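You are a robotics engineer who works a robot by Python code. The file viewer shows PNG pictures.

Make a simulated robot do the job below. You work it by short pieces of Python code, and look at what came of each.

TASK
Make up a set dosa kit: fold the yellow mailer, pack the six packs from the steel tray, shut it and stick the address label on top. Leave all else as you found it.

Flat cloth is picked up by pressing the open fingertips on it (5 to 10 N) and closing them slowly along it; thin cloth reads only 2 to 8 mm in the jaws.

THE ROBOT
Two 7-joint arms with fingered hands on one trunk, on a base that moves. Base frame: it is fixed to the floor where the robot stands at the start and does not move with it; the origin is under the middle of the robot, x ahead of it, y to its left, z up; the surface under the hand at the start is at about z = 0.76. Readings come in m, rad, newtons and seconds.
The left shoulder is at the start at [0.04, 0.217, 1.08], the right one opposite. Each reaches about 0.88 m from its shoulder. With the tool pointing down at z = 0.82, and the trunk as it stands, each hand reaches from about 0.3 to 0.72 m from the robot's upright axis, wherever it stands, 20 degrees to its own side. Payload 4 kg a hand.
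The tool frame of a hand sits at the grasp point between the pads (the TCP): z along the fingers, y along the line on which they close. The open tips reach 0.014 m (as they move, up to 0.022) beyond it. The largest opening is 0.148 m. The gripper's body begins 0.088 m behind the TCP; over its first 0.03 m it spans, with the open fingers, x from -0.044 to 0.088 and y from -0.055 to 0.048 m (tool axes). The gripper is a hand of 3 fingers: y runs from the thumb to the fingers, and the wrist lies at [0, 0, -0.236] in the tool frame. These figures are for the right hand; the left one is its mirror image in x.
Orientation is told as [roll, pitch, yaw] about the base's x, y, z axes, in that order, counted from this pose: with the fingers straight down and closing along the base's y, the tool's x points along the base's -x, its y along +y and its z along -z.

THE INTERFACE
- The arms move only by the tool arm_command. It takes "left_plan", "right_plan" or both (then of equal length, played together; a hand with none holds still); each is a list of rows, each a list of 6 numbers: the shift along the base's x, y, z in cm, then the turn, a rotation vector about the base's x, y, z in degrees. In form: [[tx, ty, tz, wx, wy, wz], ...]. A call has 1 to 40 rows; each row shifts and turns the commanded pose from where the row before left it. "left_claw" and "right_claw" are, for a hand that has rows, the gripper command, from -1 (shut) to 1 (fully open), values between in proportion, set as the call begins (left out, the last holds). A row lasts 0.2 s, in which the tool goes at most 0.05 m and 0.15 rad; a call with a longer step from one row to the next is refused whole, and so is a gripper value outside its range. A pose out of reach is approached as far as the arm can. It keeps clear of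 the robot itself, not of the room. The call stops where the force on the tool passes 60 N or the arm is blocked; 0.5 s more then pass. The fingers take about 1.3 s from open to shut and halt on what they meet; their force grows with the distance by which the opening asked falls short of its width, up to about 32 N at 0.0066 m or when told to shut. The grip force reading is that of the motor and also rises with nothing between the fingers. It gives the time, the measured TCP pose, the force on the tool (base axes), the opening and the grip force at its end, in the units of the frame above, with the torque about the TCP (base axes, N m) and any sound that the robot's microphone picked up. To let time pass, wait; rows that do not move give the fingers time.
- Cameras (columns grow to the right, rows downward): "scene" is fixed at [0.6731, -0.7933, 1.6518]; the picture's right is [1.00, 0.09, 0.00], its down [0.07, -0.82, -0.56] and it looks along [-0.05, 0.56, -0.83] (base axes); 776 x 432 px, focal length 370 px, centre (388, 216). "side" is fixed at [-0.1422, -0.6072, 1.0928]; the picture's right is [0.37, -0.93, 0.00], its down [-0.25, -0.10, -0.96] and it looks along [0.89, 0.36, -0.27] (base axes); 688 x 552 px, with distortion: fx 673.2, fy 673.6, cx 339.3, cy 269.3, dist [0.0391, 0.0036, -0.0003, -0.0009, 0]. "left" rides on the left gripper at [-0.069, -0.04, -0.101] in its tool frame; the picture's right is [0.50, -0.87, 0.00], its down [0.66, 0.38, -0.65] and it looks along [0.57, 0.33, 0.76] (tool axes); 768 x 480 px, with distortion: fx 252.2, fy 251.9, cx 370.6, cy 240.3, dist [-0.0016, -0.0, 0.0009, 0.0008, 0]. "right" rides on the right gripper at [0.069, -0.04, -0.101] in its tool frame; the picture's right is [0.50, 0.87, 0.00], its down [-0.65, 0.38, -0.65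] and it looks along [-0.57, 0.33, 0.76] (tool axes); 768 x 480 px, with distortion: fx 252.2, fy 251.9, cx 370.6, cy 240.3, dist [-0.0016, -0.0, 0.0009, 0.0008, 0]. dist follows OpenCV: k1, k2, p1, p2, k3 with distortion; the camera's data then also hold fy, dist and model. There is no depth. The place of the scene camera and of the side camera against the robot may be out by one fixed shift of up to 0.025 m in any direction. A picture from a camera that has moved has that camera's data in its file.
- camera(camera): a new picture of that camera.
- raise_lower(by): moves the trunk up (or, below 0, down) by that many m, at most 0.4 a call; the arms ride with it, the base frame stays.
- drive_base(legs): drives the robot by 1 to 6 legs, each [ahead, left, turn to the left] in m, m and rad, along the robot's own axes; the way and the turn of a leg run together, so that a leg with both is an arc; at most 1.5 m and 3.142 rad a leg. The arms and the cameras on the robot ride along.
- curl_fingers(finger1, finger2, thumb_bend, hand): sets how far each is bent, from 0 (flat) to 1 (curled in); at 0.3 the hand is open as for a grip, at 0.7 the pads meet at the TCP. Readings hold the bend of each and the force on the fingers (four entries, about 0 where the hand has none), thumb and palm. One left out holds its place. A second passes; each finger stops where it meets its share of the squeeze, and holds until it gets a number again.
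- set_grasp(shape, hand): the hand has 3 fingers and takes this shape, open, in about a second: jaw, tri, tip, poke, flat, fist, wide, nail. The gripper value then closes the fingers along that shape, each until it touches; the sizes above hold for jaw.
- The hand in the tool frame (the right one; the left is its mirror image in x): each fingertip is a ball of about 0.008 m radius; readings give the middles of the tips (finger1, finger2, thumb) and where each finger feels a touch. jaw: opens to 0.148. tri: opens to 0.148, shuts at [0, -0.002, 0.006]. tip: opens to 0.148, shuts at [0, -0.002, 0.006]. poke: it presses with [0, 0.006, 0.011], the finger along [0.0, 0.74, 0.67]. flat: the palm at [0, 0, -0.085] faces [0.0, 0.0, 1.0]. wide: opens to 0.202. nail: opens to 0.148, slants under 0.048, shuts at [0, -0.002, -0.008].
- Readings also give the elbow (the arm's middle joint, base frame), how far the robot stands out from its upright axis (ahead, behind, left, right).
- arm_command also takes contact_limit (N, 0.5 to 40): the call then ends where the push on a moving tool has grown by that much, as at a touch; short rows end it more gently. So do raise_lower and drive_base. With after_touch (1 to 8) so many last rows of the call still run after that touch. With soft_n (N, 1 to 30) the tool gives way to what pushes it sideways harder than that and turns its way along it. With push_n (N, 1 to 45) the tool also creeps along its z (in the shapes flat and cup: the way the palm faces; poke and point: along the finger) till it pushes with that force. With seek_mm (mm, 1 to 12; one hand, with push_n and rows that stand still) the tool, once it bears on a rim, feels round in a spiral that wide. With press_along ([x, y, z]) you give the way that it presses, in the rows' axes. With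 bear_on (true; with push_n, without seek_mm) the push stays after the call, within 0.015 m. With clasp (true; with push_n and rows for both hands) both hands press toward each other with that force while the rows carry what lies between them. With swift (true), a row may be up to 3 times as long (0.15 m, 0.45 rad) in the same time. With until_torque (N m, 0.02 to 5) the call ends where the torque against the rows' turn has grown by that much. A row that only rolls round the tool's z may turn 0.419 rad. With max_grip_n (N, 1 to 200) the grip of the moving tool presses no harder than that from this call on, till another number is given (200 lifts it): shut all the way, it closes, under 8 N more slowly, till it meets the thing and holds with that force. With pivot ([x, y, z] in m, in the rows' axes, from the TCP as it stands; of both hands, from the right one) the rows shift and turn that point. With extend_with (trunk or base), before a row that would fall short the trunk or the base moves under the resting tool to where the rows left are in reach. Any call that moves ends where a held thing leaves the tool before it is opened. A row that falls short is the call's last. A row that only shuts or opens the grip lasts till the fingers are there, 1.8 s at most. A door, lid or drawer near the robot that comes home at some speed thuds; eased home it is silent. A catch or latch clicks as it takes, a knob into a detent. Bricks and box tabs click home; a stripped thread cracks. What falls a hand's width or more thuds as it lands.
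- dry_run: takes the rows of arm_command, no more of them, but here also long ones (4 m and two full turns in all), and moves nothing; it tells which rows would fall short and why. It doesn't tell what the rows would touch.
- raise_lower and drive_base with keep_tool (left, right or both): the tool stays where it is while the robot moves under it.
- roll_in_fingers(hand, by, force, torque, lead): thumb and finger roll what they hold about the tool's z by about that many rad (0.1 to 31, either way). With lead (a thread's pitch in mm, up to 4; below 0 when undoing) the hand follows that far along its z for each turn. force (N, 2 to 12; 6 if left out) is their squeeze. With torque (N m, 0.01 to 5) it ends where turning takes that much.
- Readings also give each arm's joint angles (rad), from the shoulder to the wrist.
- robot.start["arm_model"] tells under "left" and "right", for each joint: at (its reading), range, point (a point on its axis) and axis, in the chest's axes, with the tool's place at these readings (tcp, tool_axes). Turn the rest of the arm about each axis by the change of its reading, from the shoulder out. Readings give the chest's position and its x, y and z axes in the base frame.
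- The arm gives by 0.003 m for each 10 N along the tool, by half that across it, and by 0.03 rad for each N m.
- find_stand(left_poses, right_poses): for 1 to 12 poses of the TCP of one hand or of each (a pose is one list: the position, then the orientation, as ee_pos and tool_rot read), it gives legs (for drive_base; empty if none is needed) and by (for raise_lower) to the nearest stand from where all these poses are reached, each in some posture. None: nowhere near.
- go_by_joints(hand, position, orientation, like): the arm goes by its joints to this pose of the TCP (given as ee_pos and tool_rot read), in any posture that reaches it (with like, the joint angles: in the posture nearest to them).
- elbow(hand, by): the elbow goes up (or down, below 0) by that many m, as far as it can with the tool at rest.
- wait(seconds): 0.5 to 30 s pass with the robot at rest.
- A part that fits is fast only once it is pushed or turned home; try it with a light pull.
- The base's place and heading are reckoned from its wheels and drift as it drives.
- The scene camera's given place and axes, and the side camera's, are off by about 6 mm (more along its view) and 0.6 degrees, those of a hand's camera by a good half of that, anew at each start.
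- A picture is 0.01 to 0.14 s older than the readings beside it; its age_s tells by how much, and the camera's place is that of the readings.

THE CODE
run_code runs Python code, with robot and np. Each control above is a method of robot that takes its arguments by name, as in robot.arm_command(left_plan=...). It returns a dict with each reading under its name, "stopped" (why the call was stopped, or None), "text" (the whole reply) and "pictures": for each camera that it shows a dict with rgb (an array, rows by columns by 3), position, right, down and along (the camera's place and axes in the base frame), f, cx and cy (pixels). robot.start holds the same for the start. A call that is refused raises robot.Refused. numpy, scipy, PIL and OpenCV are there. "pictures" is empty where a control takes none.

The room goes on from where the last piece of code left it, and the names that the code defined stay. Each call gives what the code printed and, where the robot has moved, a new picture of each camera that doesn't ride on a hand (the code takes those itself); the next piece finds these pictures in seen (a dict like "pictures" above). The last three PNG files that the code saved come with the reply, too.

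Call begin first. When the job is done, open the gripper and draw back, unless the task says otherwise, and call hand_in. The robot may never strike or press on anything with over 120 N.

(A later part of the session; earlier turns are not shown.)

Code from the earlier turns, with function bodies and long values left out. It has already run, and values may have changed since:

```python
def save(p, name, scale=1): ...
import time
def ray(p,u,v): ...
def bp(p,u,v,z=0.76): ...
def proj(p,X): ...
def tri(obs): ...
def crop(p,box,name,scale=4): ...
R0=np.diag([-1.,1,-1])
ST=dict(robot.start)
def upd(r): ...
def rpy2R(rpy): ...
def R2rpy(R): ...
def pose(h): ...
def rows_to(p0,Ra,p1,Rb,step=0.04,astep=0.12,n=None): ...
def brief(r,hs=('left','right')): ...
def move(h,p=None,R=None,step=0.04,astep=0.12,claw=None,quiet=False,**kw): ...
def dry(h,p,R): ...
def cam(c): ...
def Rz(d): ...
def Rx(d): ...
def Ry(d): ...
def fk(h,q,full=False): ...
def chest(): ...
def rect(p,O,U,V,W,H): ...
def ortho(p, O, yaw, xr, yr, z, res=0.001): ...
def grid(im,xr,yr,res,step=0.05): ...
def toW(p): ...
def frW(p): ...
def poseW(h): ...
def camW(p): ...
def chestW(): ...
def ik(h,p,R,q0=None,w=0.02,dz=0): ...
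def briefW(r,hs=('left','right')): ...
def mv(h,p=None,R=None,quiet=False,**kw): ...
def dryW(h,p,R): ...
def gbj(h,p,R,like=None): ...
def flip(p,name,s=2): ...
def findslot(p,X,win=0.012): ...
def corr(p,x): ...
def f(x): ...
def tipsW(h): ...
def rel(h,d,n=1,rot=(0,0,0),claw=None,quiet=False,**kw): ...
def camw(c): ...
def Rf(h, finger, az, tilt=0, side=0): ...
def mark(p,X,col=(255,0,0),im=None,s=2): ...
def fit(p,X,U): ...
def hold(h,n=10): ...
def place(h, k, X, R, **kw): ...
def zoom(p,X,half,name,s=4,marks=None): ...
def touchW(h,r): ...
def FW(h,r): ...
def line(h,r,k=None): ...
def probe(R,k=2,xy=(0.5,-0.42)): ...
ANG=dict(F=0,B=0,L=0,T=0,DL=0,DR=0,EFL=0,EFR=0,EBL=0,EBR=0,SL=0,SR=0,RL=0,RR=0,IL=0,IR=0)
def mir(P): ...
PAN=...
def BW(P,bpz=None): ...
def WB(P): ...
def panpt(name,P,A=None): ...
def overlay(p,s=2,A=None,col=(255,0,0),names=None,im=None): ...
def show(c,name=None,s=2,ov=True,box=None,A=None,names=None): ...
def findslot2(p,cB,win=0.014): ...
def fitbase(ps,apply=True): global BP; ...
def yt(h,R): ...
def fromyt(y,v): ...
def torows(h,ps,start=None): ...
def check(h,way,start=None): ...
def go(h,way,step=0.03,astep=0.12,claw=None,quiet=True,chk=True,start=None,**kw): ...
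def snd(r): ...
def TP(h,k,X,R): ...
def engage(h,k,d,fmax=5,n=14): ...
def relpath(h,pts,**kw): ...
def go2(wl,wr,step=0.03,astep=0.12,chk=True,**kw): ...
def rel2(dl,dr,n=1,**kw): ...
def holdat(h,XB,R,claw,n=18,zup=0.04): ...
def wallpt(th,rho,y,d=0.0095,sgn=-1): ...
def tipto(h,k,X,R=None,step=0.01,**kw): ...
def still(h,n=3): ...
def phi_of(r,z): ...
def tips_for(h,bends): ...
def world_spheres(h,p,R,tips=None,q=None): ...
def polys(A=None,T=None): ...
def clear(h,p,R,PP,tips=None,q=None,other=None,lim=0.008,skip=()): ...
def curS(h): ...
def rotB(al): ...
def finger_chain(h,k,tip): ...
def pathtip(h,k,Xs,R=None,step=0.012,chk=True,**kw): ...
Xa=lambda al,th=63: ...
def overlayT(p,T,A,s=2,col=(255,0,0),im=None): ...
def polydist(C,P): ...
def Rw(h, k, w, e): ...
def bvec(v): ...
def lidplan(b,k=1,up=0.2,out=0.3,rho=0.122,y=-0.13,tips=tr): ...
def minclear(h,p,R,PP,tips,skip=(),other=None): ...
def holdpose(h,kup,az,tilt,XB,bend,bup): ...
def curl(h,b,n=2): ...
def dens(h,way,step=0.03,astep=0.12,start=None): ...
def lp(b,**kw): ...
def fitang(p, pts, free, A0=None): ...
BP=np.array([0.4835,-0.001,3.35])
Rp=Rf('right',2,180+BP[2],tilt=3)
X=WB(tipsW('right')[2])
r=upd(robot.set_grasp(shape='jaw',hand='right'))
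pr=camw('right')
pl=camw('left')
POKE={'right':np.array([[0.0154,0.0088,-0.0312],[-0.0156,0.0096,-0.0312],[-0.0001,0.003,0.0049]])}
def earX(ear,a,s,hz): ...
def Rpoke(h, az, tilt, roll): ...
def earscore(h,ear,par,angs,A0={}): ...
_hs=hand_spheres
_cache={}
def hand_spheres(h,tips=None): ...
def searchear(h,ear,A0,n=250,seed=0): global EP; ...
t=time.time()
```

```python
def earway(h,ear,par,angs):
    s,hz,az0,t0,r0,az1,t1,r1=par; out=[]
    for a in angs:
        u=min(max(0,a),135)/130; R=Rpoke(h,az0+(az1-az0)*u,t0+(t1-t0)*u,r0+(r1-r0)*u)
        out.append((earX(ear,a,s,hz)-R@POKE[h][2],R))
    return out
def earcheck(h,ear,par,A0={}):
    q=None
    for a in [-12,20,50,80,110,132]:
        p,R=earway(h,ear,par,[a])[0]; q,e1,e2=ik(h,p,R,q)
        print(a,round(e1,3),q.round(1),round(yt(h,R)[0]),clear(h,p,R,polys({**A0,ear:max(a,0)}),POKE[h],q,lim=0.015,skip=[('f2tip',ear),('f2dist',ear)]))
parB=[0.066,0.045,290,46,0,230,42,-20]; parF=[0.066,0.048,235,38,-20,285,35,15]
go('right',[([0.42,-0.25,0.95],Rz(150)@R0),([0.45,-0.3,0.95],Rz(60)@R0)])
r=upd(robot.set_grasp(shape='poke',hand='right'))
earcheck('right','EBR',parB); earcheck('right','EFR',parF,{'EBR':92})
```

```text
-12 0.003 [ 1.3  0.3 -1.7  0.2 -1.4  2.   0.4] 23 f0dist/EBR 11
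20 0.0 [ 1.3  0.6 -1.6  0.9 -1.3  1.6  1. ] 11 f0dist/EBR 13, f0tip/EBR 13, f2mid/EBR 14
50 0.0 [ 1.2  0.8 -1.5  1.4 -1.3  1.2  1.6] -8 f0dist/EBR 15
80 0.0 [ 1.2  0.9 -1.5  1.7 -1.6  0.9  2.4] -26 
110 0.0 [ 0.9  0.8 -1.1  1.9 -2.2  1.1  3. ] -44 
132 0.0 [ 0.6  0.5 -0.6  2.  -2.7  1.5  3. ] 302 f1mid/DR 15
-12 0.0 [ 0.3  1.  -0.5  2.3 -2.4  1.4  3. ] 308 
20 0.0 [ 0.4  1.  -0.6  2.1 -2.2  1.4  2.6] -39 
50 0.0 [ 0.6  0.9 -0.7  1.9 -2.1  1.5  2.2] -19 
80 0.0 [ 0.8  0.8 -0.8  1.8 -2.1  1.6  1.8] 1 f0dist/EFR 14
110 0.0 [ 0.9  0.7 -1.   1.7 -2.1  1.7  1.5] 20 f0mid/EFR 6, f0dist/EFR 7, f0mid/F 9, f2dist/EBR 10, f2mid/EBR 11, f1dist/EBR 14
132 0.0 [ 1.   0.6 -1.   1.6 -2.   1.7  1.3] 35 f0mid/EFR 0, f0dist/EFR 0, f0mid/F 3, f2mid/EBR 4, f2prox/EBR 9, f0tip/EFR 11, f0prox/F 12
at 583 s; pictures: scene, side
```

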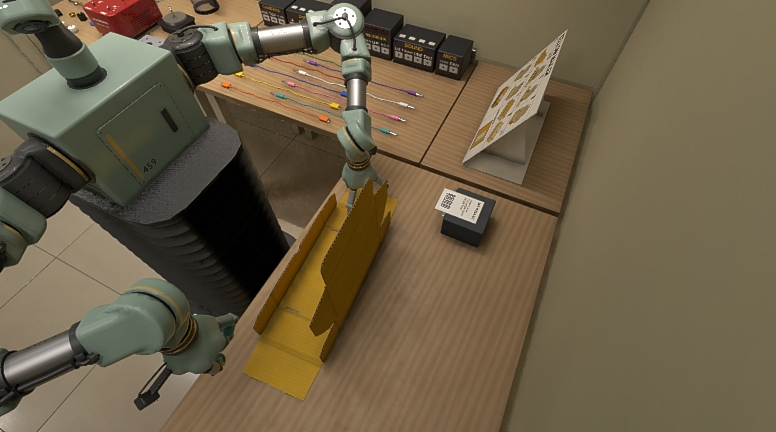

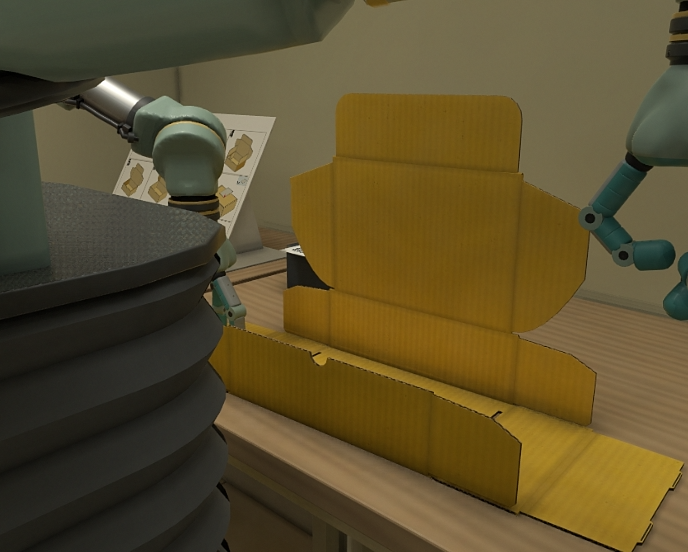

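```python
_es=earscore
def earscore(h,ear,par,angs,A0={}):
    m=_es(h,ear,par,angs); c,_=chestW(); sh=c+[0.035,0.217*(1 if h=='left' else -1),0]
    for p,R in earway(h,ear,par,[angs[0],angs[-1]]):
        y=yt(h,R)[0]; y=y if h=='right' else 180-y
        if y>270:y-=360
        m-=0.0003*max(0,-8-y)+0.3*max(0,np.linalg.norm(p+R@[0,0,-0.236]-sh)-0.615)
    return m
parB=searchear('right','EBR',{},500,1); parF=searchear('right','EFR',{'EBR':92},500,1)
earcheck('right','EBR',parB); earcheck('right','EFR',parF,{'EBR':92})
```

```text
EBR 0.0082 [  0.065   0.042 289.841  23.68    8.804 257.075  55.49   88.143]
EFR 0.0138 [  0.065   0.058 220.     11.861  40.437 261.934  21.701   6.372]
-12 0.0 [ 1.4  0.4 -1.6  0.8 -1.8  1.7  0.8] 32 f0dist/EBR 6, f0tip/EBR 11, f0mid/EBR 14
20 0.0 [ 1.3  0.6 -1.5  1.1 -1.7  1.6  0.8] 39 f0dist/EBR 10, palm/DR 10, f0tip/EBR 10, f1mid/DR 11, f1prox/DR 11
50 0.0 [ 1.2  0.7 -1.4  1.3 -1.6  1.5  0.7] 50 f1mid/DR 11, f1dist/EBR 11, f1prox/DR 11
80 0.0 [ 1.1  0.8 -1.3  1.5 -1.6  1.3  0.6] 61 f1dist/EBR 11
110 0.0 [ 1.   0.8 -1.2  1.6 -1.5  1.1  0.5] 71 f2mid/EBR 13
132 0.0 [ 0.9  0.8 -1.1  1.6 -1.5  0.9  0.3] 79 f2mid/EBR 4, f0mid/SR 11, f0mid/table 13
-12 0.0 [ 1.2  0.9 -1.4  2.3 -2.5  1.7  2.5] -6 
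20 0.0 [ 1.2  0.9 -1.4  2.2 -2.4  1.6  2.4] -5 
50 0.0 [ 1.2  0.9 -1.4  2.  -2.3  1.6  2.3] -3 
80 0.0 [ 1.2  0.8 -1.4  2.  -2.3  1.6  2.3] -2 f0dist/EFR 10, f0mid/EFR 11, f0mid/F 14
110 0.0 [ 1.2  0.7 -1.3  1.9 -2.2  1.5  2.2] 0 f0dist/EFR 10, f0tip/EFR 13
132 0.0 [ 1.2  0.7 -1.3  1.9 -2.2  1.5  2.2] 2 f0dist/EFR 11, f0tip/EFR 12, f0mid/F 14
at 583 s; pictures: none, as the robot has not moved
```

```python
parB=[0.066,0.046,282,36,8,243,46,22]
earcheck('right','EBR',parB)
def foldear(h,ear,par,amax,astart=-14,back=75):
    sy=1 if ear[2]=='L' else -1
    w0=earway(h,ear,par,[astart])[0]
    pre=[(w0[0]+bvec([0,sy*0.06,0.03]),w0[1]),(w0[0]+bvec([0,sy*0.03,0]),w0[1]),w0] if astart<0 else [w0]
    t=check(h,pre+earway(h,ear,par,list(range(max(astart,0),amax,15))+[amax]))
    if 'every' not in t: raise Exception(t)
    go(h,pre,chk=False); 
    a0=astart
    for a in [x for x in (40,85,amax) if x>astart]:
        r=go(h,earway(h,ear,par,np.linspace(a0,a,7)[1:]),step=0.01,chk=False); r=still(h,2); a0=a; print(a,end=' '); line(h,r,2)
        if np.linalg.norm(FW(h,r))>6: print('high force'); return r
    r=go(h,earway(h,ear,par,np.linspace(amax,back,6)[1:]),step=0.012,chk=False); line(h,r,2)
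    return r
foldear('right','EBR',parB,128)
show('side',A=dict(EBR=90)); show('right',A=dict(EBR=90))
```

```text
-12 0.0 [ 1.3  0.5 -1.5  0.7 -1.6  1.7  0.8] 23 f0dist/EBR 9, f0tip/EBR 13
20 0.0 [ 1.2  0.7 -1.4  1.1 -1.6  1.6  1.1] 19 f0dist/EBR 12, f0tip/EBR 13, f2mid/EBR 15
50 0.0 [ 1.1  0.8 -1.3  1.4 -1.6  1.3  1.4] 14 f1mid/DR 3, f1prox/DR 8
80 0.0 [ 1.   0.9 -1.2  1.7 -1.7  1.1  1.7] 8 f1mid/DR 8, f1prox/DR 14
110 0.0 [ 0.9  0.8 -1.2  1.8 -1.9  1.   2. ] 2 cam/EFR 0, f1dist/EBR 12, f1mid/DR 14, f1mid/EBR 15
132 0.0 [ 0.9  0.8 -1.2  1.8 -2.1  1.   2.2] -2 cam/EFR -17, f1dist/EBR 8, f1mid/L 8, f1mid/DR 11, f1mid/EBR 12
40 tip [ 0.5391 -0.1801  0.8049] F [ 0.5 -0.8 -0.3] ff [0.0, 0.0, 1.1, 0.1] touch [None, None, [0.5336, -0.1739, 0.7985]]  []
85 tip [ 0.5129 -0.1415  0.8017] F [ 0.3 -0.9  0.2] ff [0.0, 0.0, 0.6, 0.1] touch [None, None, [0.5099, -0.1343, 0.7975]]  []
128 tip [ 0.5169 -0.0912  0.8035] F [ 0.2 -2.3  2.1] ff [0.0, 0.0, 0.7, 0.0] touch [None, None, [0.5232, -0.0845, 0.7989]]  []
tip [ 0.5172 -0.1495  0.8044] F [-0.4 -0.5 -1.2] ff [0.1, 0.0, 0.0, 0.0] touch None  []
at 598 s; pictures: scene, side, side.png, right.png
```

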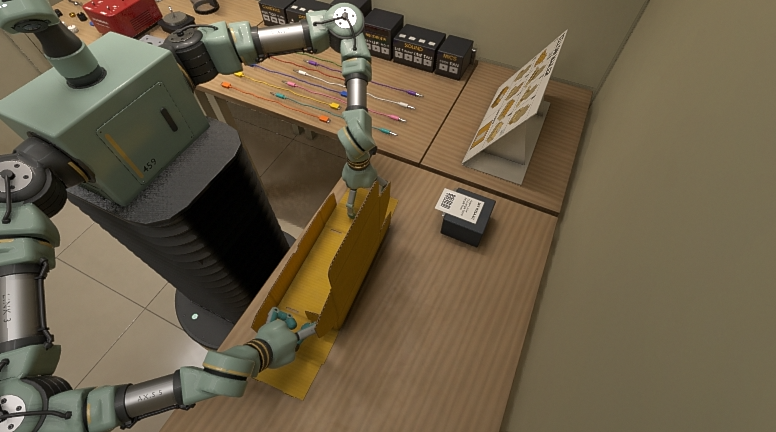

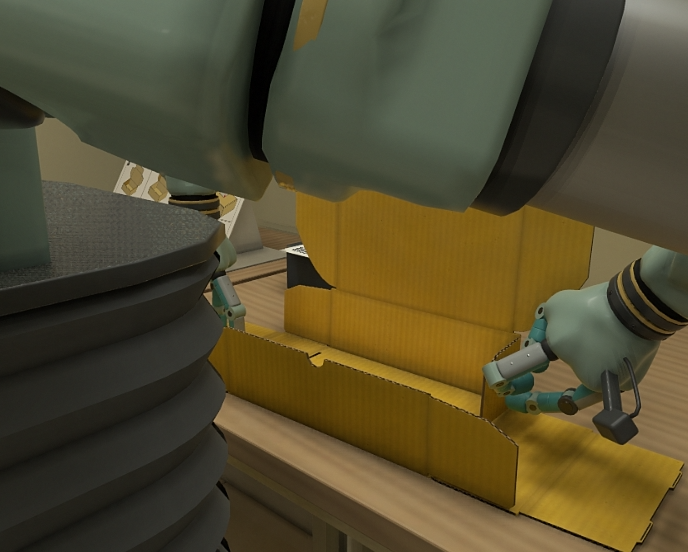

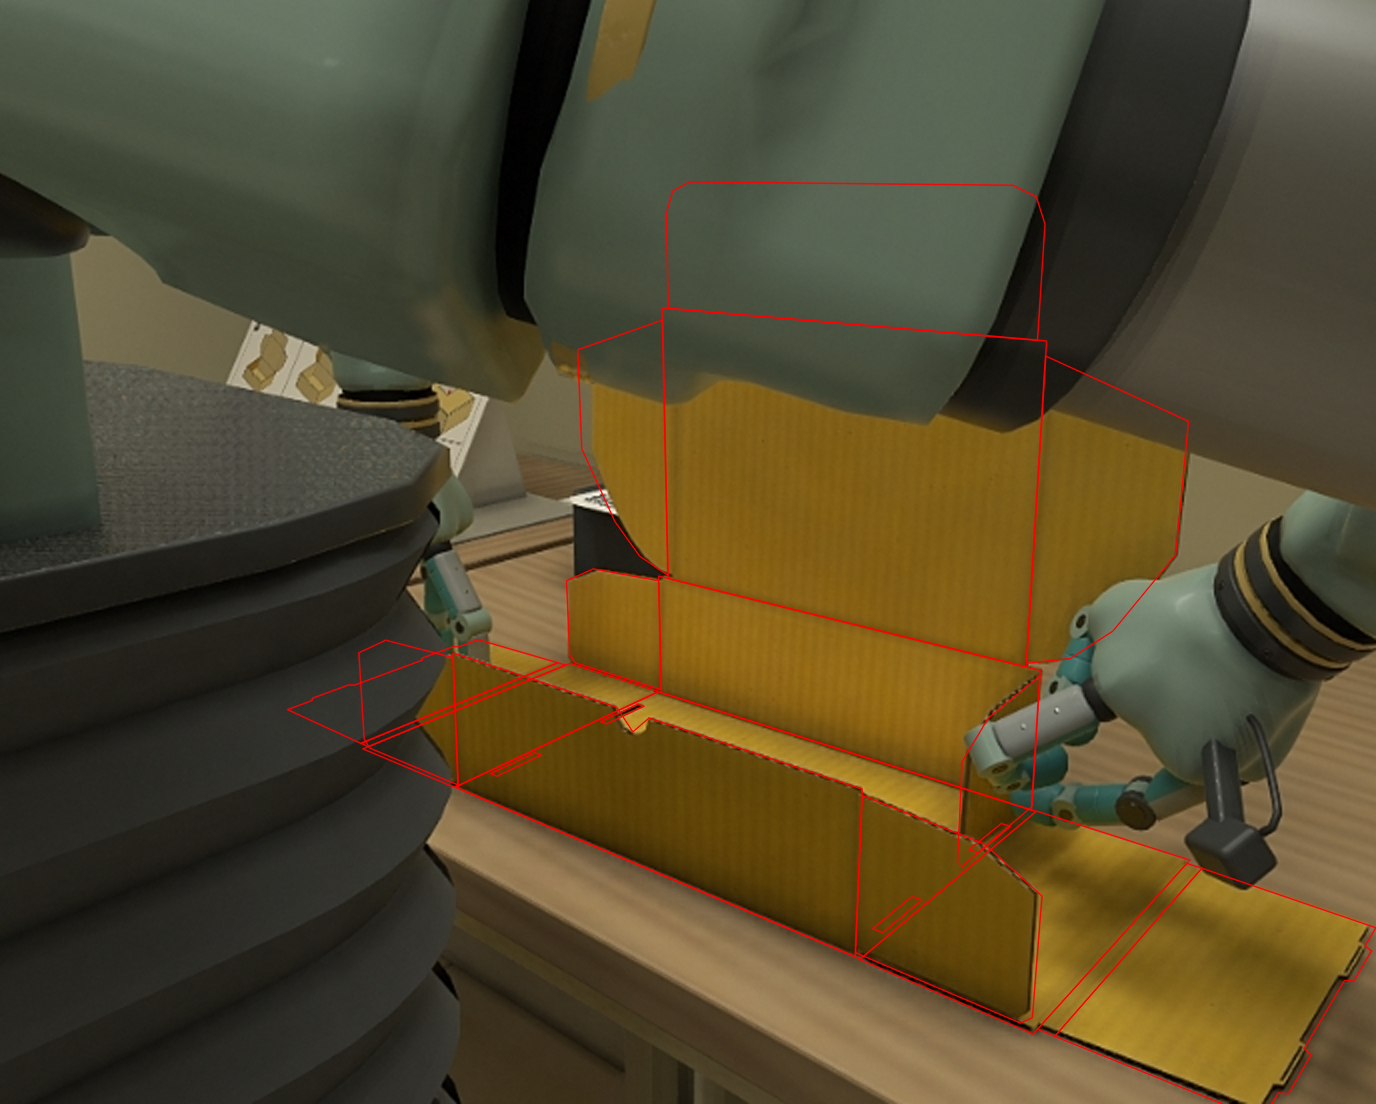

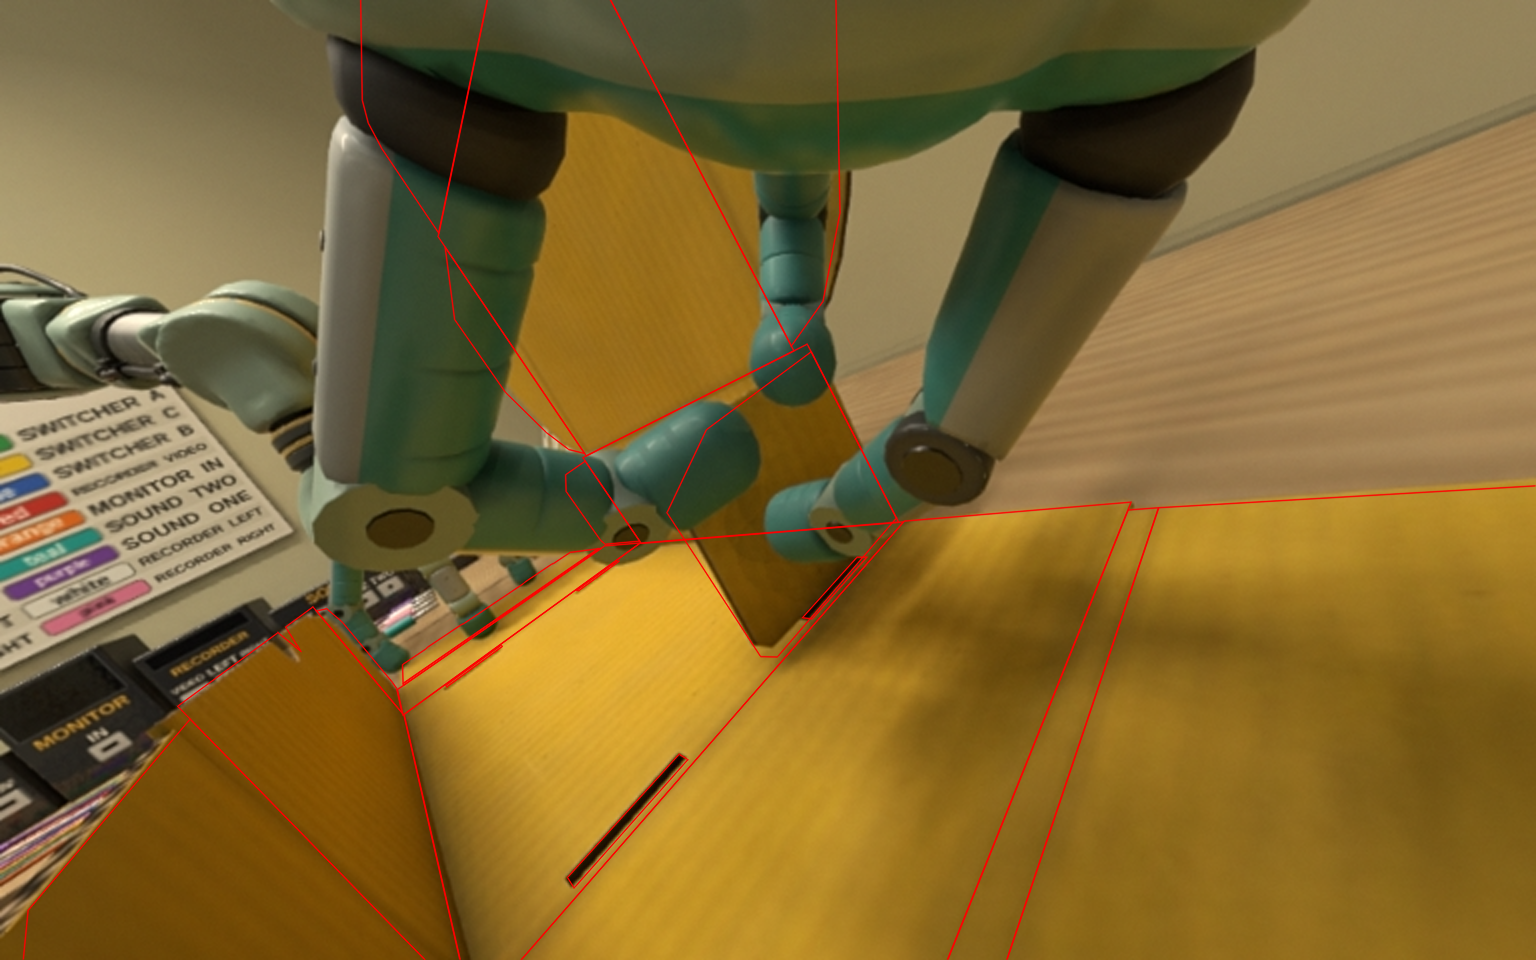

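```python
ANG['EBR']=90; ANG['B']=88
p,R=poseW('right')
w0=earway('right','EFR',parF,[-14])[0]
go('right',[(p+[0,-0.07,0.03],R),(p+[-0.03,-0.10,0.10],R),(w0[0]+[0,-0.06,0.07],w0[1])])
foldear('right','EFR',parF,128)
p,R=poseW('right'); go('right',[(p+[0,-0.03,0.04],R)])
show('side',A=dict(EFR=90)); show('right',A=dict(EFR=90))
```

```text
40 tip [ 0.445  -0.1853  0.8175] F [-1.1 -2.2  0.8] ff [0.0, 0.1, 1.1, 0.1] touch [None, None, [0.4515, -0.1821, 0.8125]]  []
85 tip [ 0.4708 -0.1447  0.8175] F [-0.7 -1.  -0.3] ff [0.1, 0.1, 0.8, 0.0] touch [None, None, [0.4714, -0.1369, 0.817]]  []
128 tip [ 0.4637 -0.0935  0.815 ] F [ 0.4 -1.   0.4] ff [0.0, 0.1, 0.8, 0.1] touch [None, None, [0.4581, -0.089, 0.8144]]  []
tip [ 0.4701 -0.1556  0.8159] F [ 1.1 -0.8  0.5] ff [0.1, 0.0, 0.0, 0.1] touch None  []
at 615 s; pictures: scene, side, side.png, right.png
```

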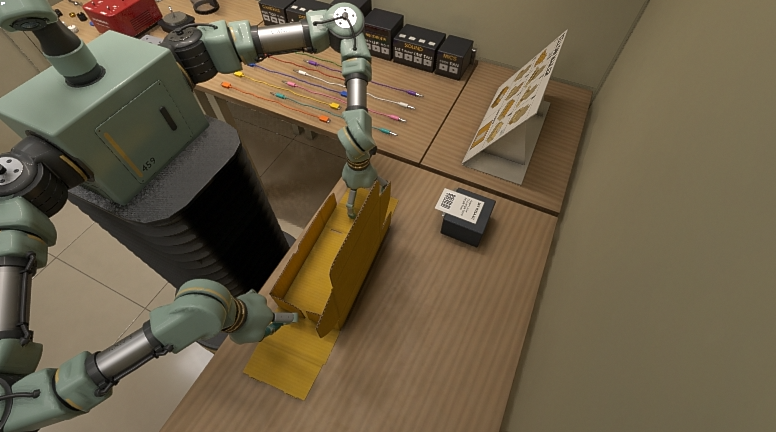

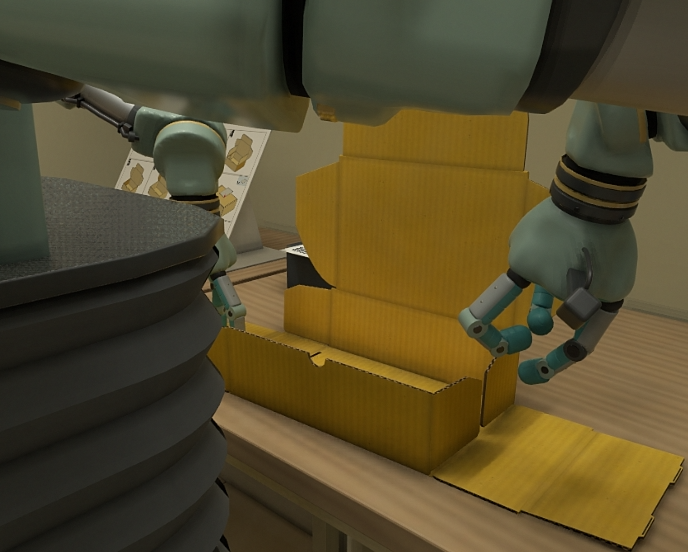

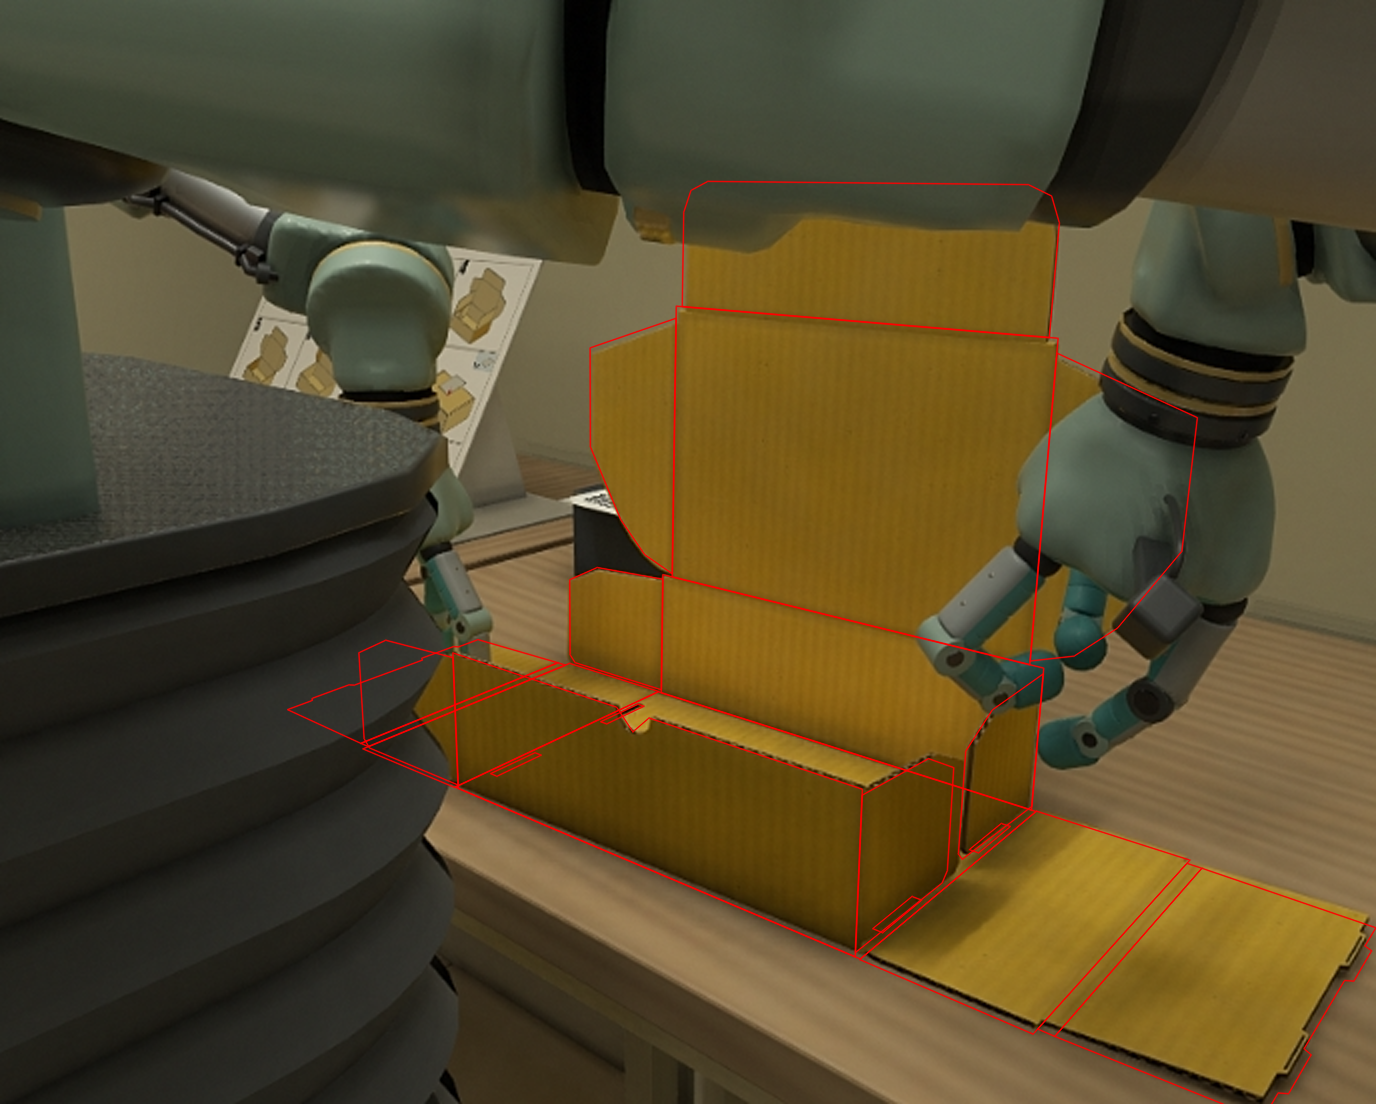

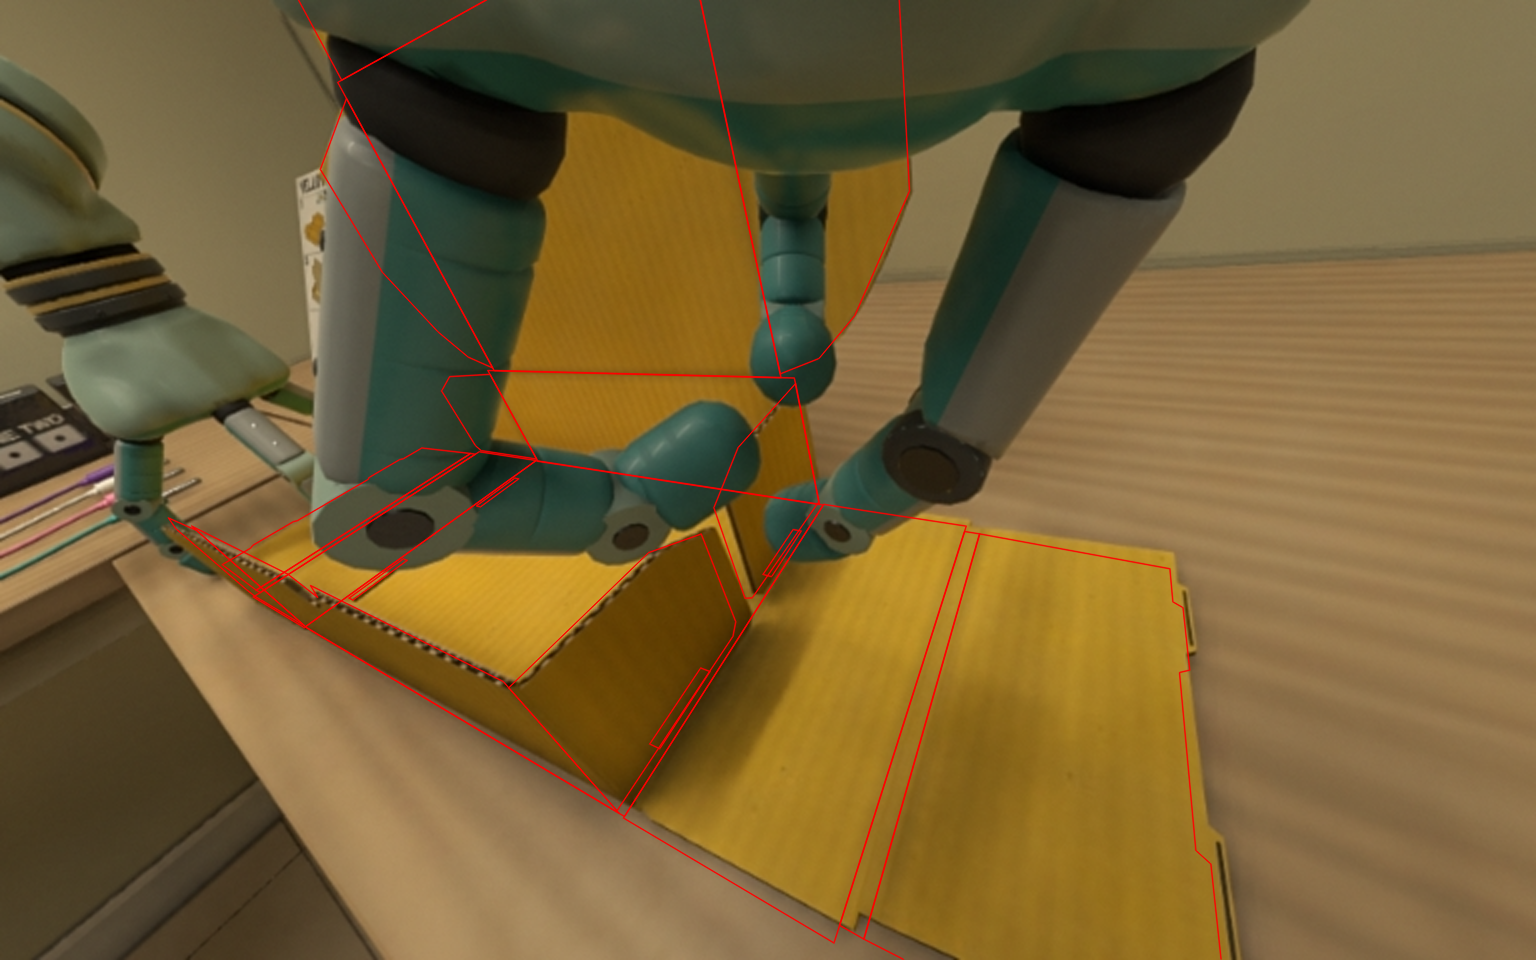

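```python
ANG['EFR']=87; ANG['EBR']=88
pr=camw('right'); fitbase([pr,camw('left')],apply=False)
parB2=[0.066,0.05,250,30,10,245,32,20]
earcheck('right','EBR',parB2)
```

```text
too few slots [(0, array([0.5224, 0.1238, 0.761 ]))]
-12 0.0 [ 1.2  0.7 -1.3  1.3 -1.9  1.3  1.8] -7 f0dist/EBR 6, f0tip/EBR 8, f2mid/EBR 8, palm/DR 10, f0mid/EBR 14
20 0.0 [ 1.2  0.8 -1.3  1.5 -1.9  1.3  1.9] -6 f2mid/EBR 7, f0tip/EBR 14
50 0.0 [ 1.1  0.8 -1.3  1.7 -2.   1.3  2. ] -5 f1mid/DR 5, f1prox/DR 8
80 0.0 [ 1.1  0.8 -1.3  1.8 -2.1  1.2  2.2] -4 f1mid/DR 9, f0mid/EFR 13
110 0.0 [ 1.1  0.8 -1.3  1.8 -2.1  1.2  2.3] -3 f2mid/EFR 11, f1dist/EBR 12, f1mid/L 12, f1mid/DR 12, f2dist/EFR 13, f0dist/EFR 15
132 0.0 [ 1.1  0.7 -1.3  1.8 -2.2  1.2  2.3] -2 f1mid/L 3, f1dist/EBR 10, f1prox/L 10, f1tip/EBR 13
at 615 s; pictures: none, as the robot has not moved
```

```python
parB2=[0.068,0.048,245,28,10,232,32,30]
earcheck('right','EBR',parB2)
w=earway('right','EFR',parF,[78])[0]
go('right',[(w[0]+[0,-0.02,0.01],w[1])])
foldear('right','EFR',parF,132,astart=78,back=78)
```

```text
-12 0.0 [ 1.2  0.7 -1.3  1.4 -1.9  1.3  2. ] -12 f0dist/EBR 3, f0tip/EBR 6, f2mid/EBR 7, palm/DR 8, f0mid/EBR 12
20 0.0 [ 1.2  0.8 -1.3  1.6 -2.   1.3  2.1] -11 f2mid/EBR 7, f0tip/EBR 13, f0dist/EBR 14
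50 0.0 [ 1.1  0.9 -1.3  1.8 -2.1  1.2  2.2] -9 f1mid/DR 8, f1prox/DR 12, f0tip/EBR 14, f0dist/EBR 14, f2mid/EBR 15
80 0.0 [ 1.1  0.8 -1.3  1.9 -2.2  1.2  2.4] -7 f0mid/EFR 6, f0dist/EFR 10, f1mid/DR 14
110 0.0 [ 1.1  0.8 -1.3  1.9 -2.3  1.2  2.5] -6 f2mid/EFR 6, f2dist/EFR 10, f1dist/EBR 12, f0dist/EFR 13, f0tip/EFR 13
132 0.0 [ 1.1  0.7 -1.3  1.9 -2.4  1.3  2.5] -5 f1mid/L 10, f1dist/EBR 10, f2mid/EFR 11, f1tip/EBR 14, f2prox/EFR 14
85 tip [ 0.4724 -0.1418  0.8152] F [-0.2 -0.2  0.1] ff [0.0, 0.0, 0.0, 0.0] touch None  []
132 tip [ 0.4601 -0.0932  0.8152] F [ 0.6 -0.6 -0.4] ff [0.0, 0.0, 0.9, 0.1] touch [None, None, [0.4548, -0.0879, 0.8152]]  []
tip [ 0.4696 -0.1512  0.8158] F [-0.7  0.2  0.3] ff [0.0, 0.0, 0.1, 0.0] touch None  []
at 624 s; pictures: scene, side
```

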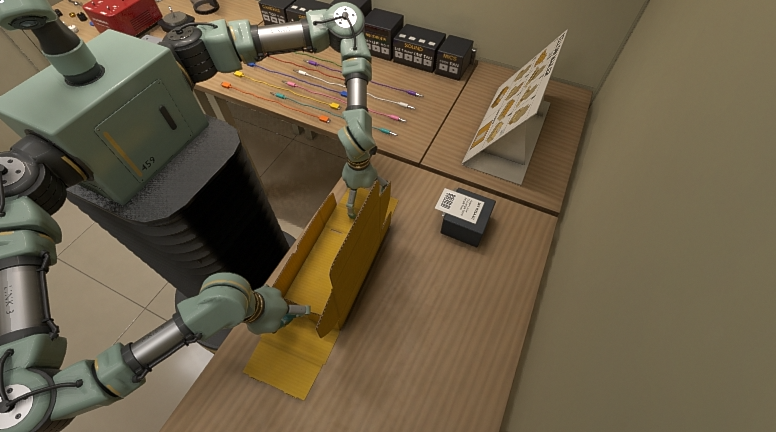

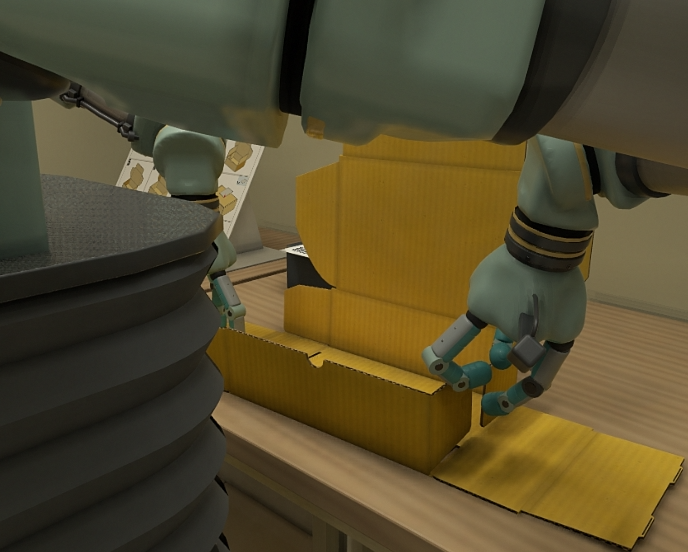

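```python
w=earway('right','EBR',parB2,[78])[0]
go('right',[(poseW('right')[0]+[0.01,-0.015,0.005],None),(w[0]+[-0.005,-0.01,0.003],w[1])])
foldear('right','EBR',parB2,131,astart=78,back=78)
p,R=poseW('right'); go('right',[(p+[-0.01,-0.04,0.05],R)])
go('right',[(BW([-0.02,-0.1,0.15]),Rz(60+BP[2])@R0)])
r=upd(robot.set_grasp(shape='jaw',hand='right'))
pr=camw('right'); fitbase([pr,camw('left')]); show(pr,A=dict(EFR=90,EBR=90),s=3,box=(130,100,630,400))
```

```text
85 tip [ 0.5116 -0.1412  0.8105] F [ 0.  -0.3  0. ] ff [0.0, 0.0, 0.0, 0.0] touch None  []
131 tip [ 0.5168 -0.0902  0.8076] F [-0.3 -0.6 -0. ] ff [0.0, 0.0, 0.7, 0.0] touch [None, None, [0.5256, -0.085, 0.8024]]  []
tip [ 0.515  -0.1484  0.8088] F [0.1 0.  0.6] ff [0.2, 0.0, 0.1, 0.0] touch None  []
base [ 0.485  -0.0013  3.8434] slots [0, 1, 2, 0] res mm 3.2
at 640 s; pictures: scene, side, right.png
```

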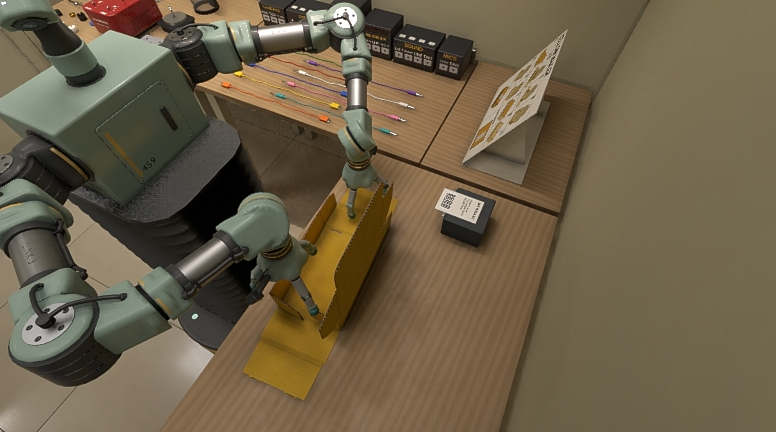

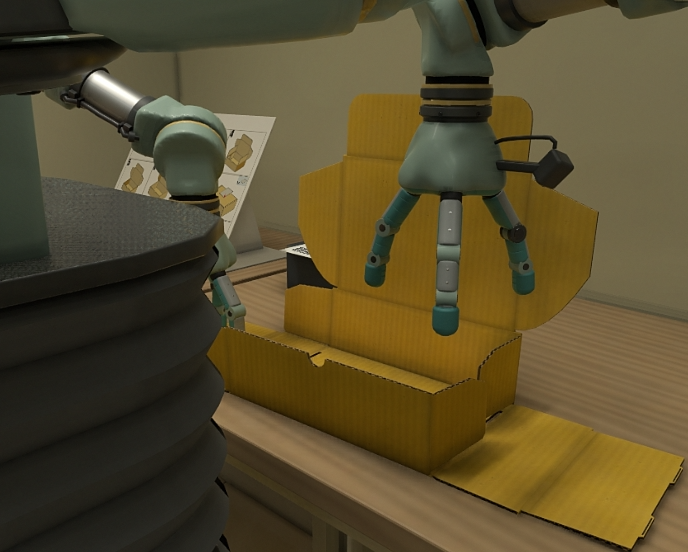

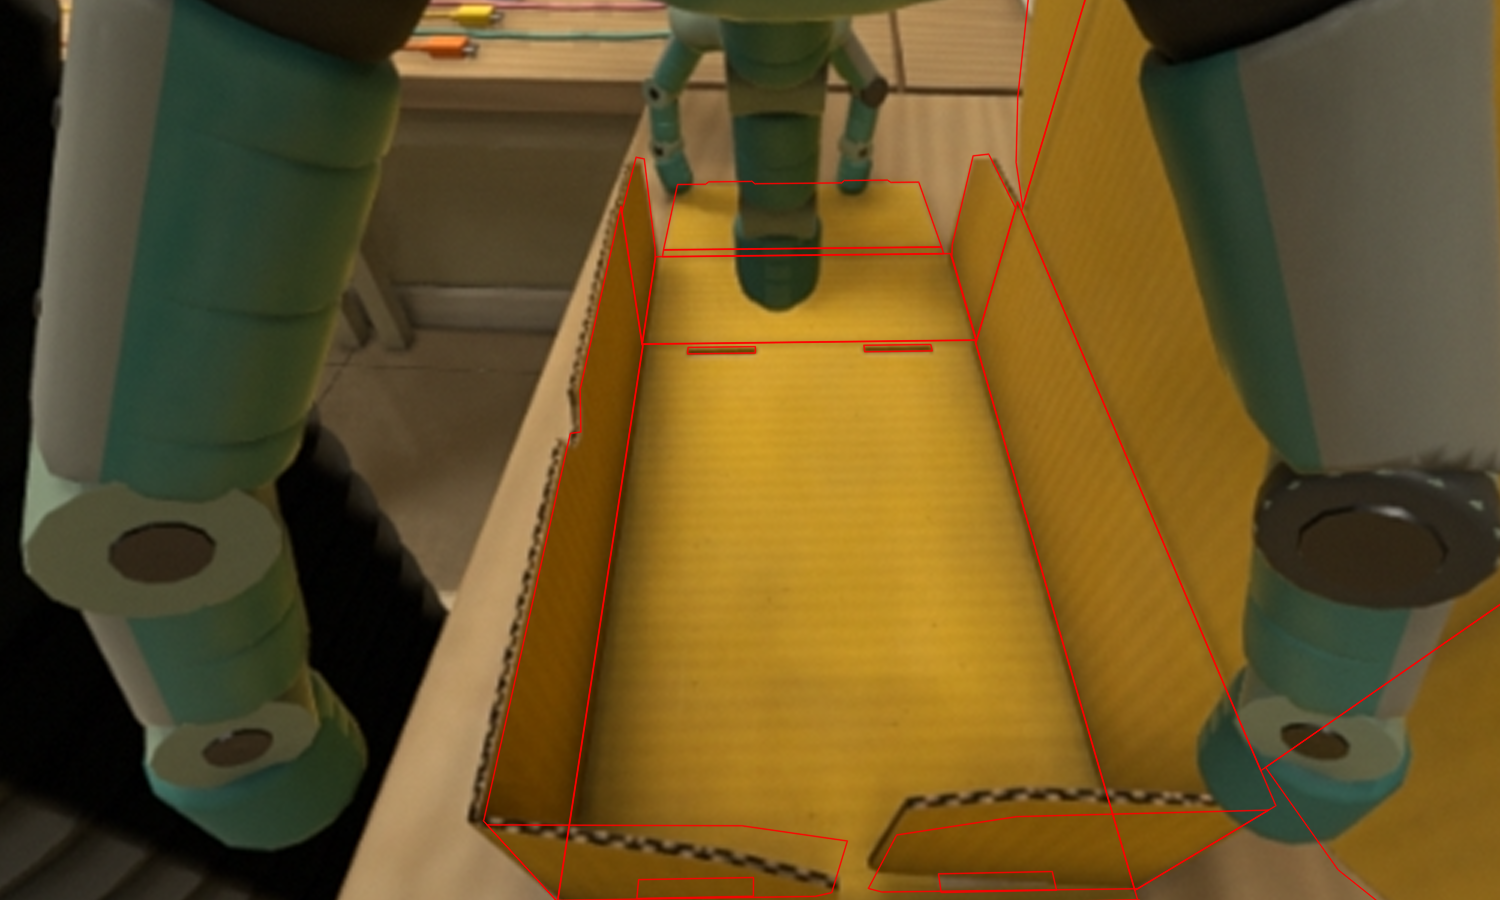

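```python
ANG.update(EFR=83,EBR=96,B=86,F=89); BP=np.array([0.4848,-0.0008,3.7])
go('right',[(BW([-0.022,-0.245,0.13]),None)],claw=0.45)
holdat('right',(-0.015,-0.245),Rz(60+BP[2])@R0,0.45,n=22,zup=0.05)
rel('left',[0,0,0.12],n=6,quiet=True)
r=upd(robot.set_grasp(shape='poke',hand='left'))
def mirp(par): s,hz,a0,t0,r0,a1,t1,r1=par; return [s,hz,360-a0,t0,-r0,360-a1,t1,-r1]
parBL=mirp([0.066,0.045,285,30,8,245,32,25]); parFL=mirp(parF)
earcheck('left','EBL',parBL); earcheck('left','EFL',parFL,{'EBL':92})
```

```text
tip [[0.4357, -0.2817, 0.7717], [0.483, -0.1852, 0.7712], [0.5428, -0.2725, 0.7703]] F [-1.5 -2.6 17.3] ff [10.2, 9.7, 5.3, 0.0] touch [[0.4331, -0.2847, 0.7634], [0.4845, -0.1833, 0.7634], [0.5463, -0.2768, 0.7626]]  []
-12 0.0 [ 1.4  0.6 -1.7  1.  -1.4  1.5  1.1] 161 f0dist/EBL 7, f0tip/EBL 10
20 0.0 [ 1.4  0.7 -1.7  1.3 -1.5  1.3  1.3] 164 f0tip/EBL 11, f0dist/EBL 11, f2mid/EBL 15
50 0.0 [ 1.4  0.8 -1.7  1.6 -1.6  1.1  1.7] 170 f1mid/DL -8, f1prox/DL -1, f0dist/EBL 13, f0tip/EBL 14
80 0.0 [ 1.4  0.9 -1.7  1.8 -1.8  1.   2. ] 175 f1dist/EBL 11, f1mid/DL 12
110 0.0 [ 1.3  0.8 -1.7  1.9 -2.   1.   2.4] 180 f1dist/EBL 8, f1mid/EBL 13, f1tip/EBL 13
132 0.0 [ 1.3  0.7 -1.6  1.9 -2.2  1.   2.6] 184 f1dist/EBL 6, f1mid/L 8, f1tip/EBL 11, f1mid/EBL 14
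-12 0.0 [ 1.4  0.9 -1.7  2.4 -2.5  1.6  2.9] 193 
20 0.0 [ 1.4  0.9 -1.7  2.3 -2.4  1.5  2.8] 192 
50 0.0 [ 1.4  0.9 -1.7  2.2 -2.3  1.4  2.7] 190 
80 0.0 [ 1.4  0.8 -1.6  2.1 -2.2  1.4  2.6] 188 f0dist/EFL 11, f0mid/EFL 13
110 0.0 [ 1.4  0.7 -1.6  2.  -2.2  1.3  2.6] 187 f0dist/EFL 11, f0tip/EFL 14
132 0.0 [ 1.3  0.7 -1.6  2.  -2.1  1.3  2.6] 185 f0dist/EFL 12, f0tip/EFL 13
at 652 s; pictures: scene, side
```

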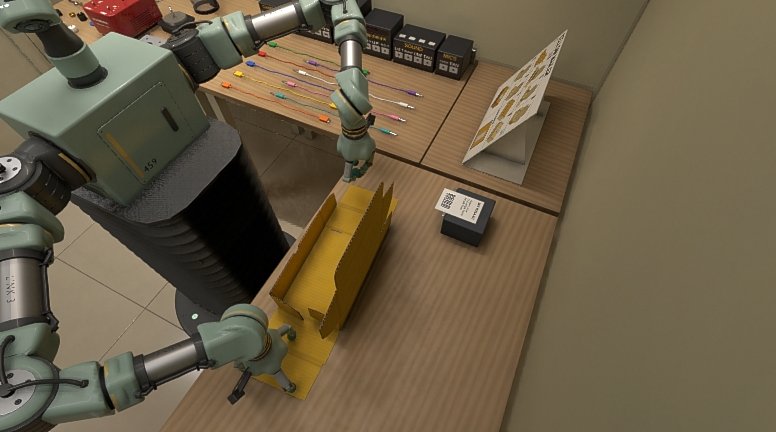

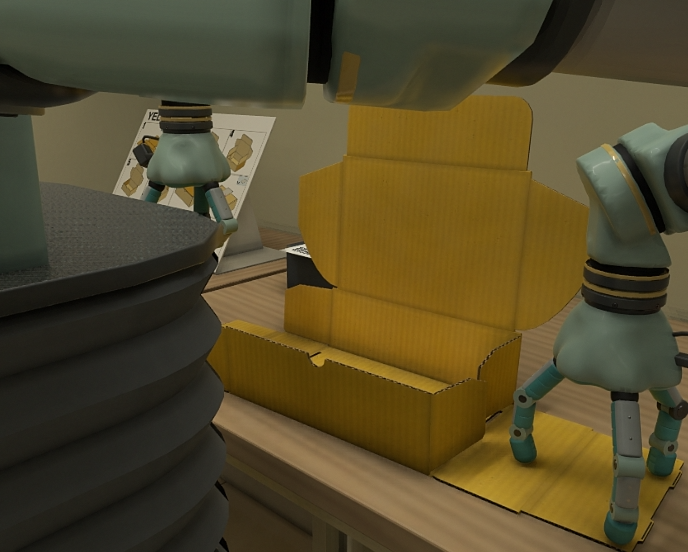

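```python
def earway(h,ear,par,angs):
    out=[]
    for a in angs:
        if isinstance(par,dict):
            K=np.array(par['k'],float); v=[np.interp(a,K[:,0],K[:,i]) for i in range(1,6)]; s,hz=v[3:]; R=Rpoke(h,*v[:3])
        else:
            s,hz,az0,t0,r0,az1,t1,r1=par; u=min(max(0,a),135)/130; R=Rpoke(h,az0+(az1-az0)*u,t0+(t1-t0)*u,r0+(r1-r0)*u)
        out.append((earX(ear,a,s,hz)-R@POKE[h][2],R))
    return out
parBL=dict(k=[(0,76,40,-8,0.067,0.044),(25,86,42,-15,0.067,0.042),(50,100,42,-28,0.068,0.042),(80,110,36,-32,0.068,0.046),(130,122,32,-32,0.068,0.049)])
earcheck('left','EBL',parBL,{'EFL':90}); earcheck('left','EFL',parFL)
```

```text
-12 0.0 [ 1.3  0.6 -1.6  0.9 -1.3  1.5  0.9] 162 f0dist/EBL 7, f0tip/EBL 11
20 0.0 [ 1.3  0.8 -1.6  1.3 -1.3  1.3  1.1] 164 f0dist/EBL 10, f0tip/EBL 10
50 0.0 [ 1.2  0.9 -1.6  1.7 -1.5  0.9  1.5] 166 f1mid/DL 7, f1prox/DL 15
80 0.0 [ 1.2  0.9 -1.6  1.9 -1.9  0.9  2.1] 172 f1dist/EBL 15
110 0.0 [ 1.2  0.8 -1.5  2.  -2.2  1.   2.5] 179 f0mid/EFL 5, f0dist/EFL 5, f0tip/EFL 11, f1dist/EBL 12, f0prox/EFL 13
132 0.0 [ 1.3  0.7 -1.5  1.9 -2.3  1.1  2.6] 184 f1dist/EBL 11, f1mid/L 13, f1tip/EBL 14
-12 0.0 [ 1.4  0.9 -1.7  2.4 -2.5  1.6  2.9] 193 
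20 0.0 [ 1.4  0.9 -1.7  2.3 -2.4  1.5  2.8] 192 
50 0.0 [ 1.4  0.9 -1.7  2.2 -2.3  1.4  2.7] 190 
80 0.0 [ 1.4  0.8 -1.6  2.1 -2.2  1.4  2.6] 188 f0dist/EFL 11, f0mid/EFL 13
110 0.0 [ 1.4  0.7 -1.6  2.  -2.2  1.3  2.6] 187 f0dist/EFL 11, f0tip/EFL 14
132 0.0 [ 1.3  0.7 -1.6  2.  -2.1  1.3  2.6] 185 f0dist/EFL 12, f0tip/EFL 13
at 652 s; pictures: none, as the robot has not moved
```

```python
parFL=mirp([0.065,0.058,235,12,35,262,22,10])
w0=earway('left','EFL',parFL,[-14])[0]
go('left',[(w0[0]+[0,0.06,0.07],w0[1])])
foldear('left','EFL',parFL,130)
p,R=poseW('left'); w0=earway('left','EBL',parBL,[-14])[0]
go('left',[(p+[0,0.05,0.02],R),(p+[0.03,0.12,0.05],w0[1])])
foldear('left','EBL',parBL,128)
p,R=poseW('left'); go('left',[(p+[0,0.06,0.03],R),(p+[-0.02,0.05,0.11],R)])
go('left',[(BW([-0.02,0.1,0.15]),Rz(120+BP[2])@R0)])
r=upd(robot.set_grasp(shape='jaw',hand='left'))
ANG.update(EFL=90,EBL=90)
pl=camw('left'); show(pl,s=3,box=(130,60,630,400)); show('side')
```

```text
40 tip [0.4219 0.1775 0.8168] F [-1.2  0.1 -0.2] ff [0.0, 0.0, 0.9, 0.1] touch [None, None, [0.4277, 0.1742, 0.8171]]  []
85 tip [0.4539 0.1396 0.8197] F [-0.2  0.9 -0.1] ff [0.0, 0.0, 0.7, 0.1] touch [None, None, [0.4559, 0.1323, 0.8206]]  []
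130 tip [0.449  0.0912 0.8178] F [-0.1  0.9 -0.1] ff [0.0, 0.1, 0.7, 0.0] touch [None, None, [0.4449, 0.0866, 0.8184]]  []
tip [0.4509 0.1507 0.8176] F [ 0.2 -0.5  0.1] ff [0.0, 0.0, 0.0, 0.1] touch None  []
40 tip [0.5248 0.1877 0.8039] F [ 0.7  0.5 -0.4] ff [0.0, 0.0, 0.8, 0.1] touch [None, None, [0.5193, 0.1823, 0.8026]]  []
85 tip [0.4962 0.1409 0.8105] F [ 0.4  1.  -0.8] ff [0.0, 0.0, 0.7, 0.0] touch [None, None, [0.4965, 0.1337, 0.8104]]  []
128 tip [0.5078 0.0953 0.8109] F [-0.1  0.9  0.1] ff [0.0, 0.0, 0.9, 0.0] touch [None, None, [0.5153, 0.0916, 0.8056]]  []
tip [0.5006 0.153  0.8099] F [ 0.7 -0.9  0. ] ff [0.3, 0.0, 0.1, 0.0] touch None  []
at 691 s; pictures: scene, side, left.png, side.png
```

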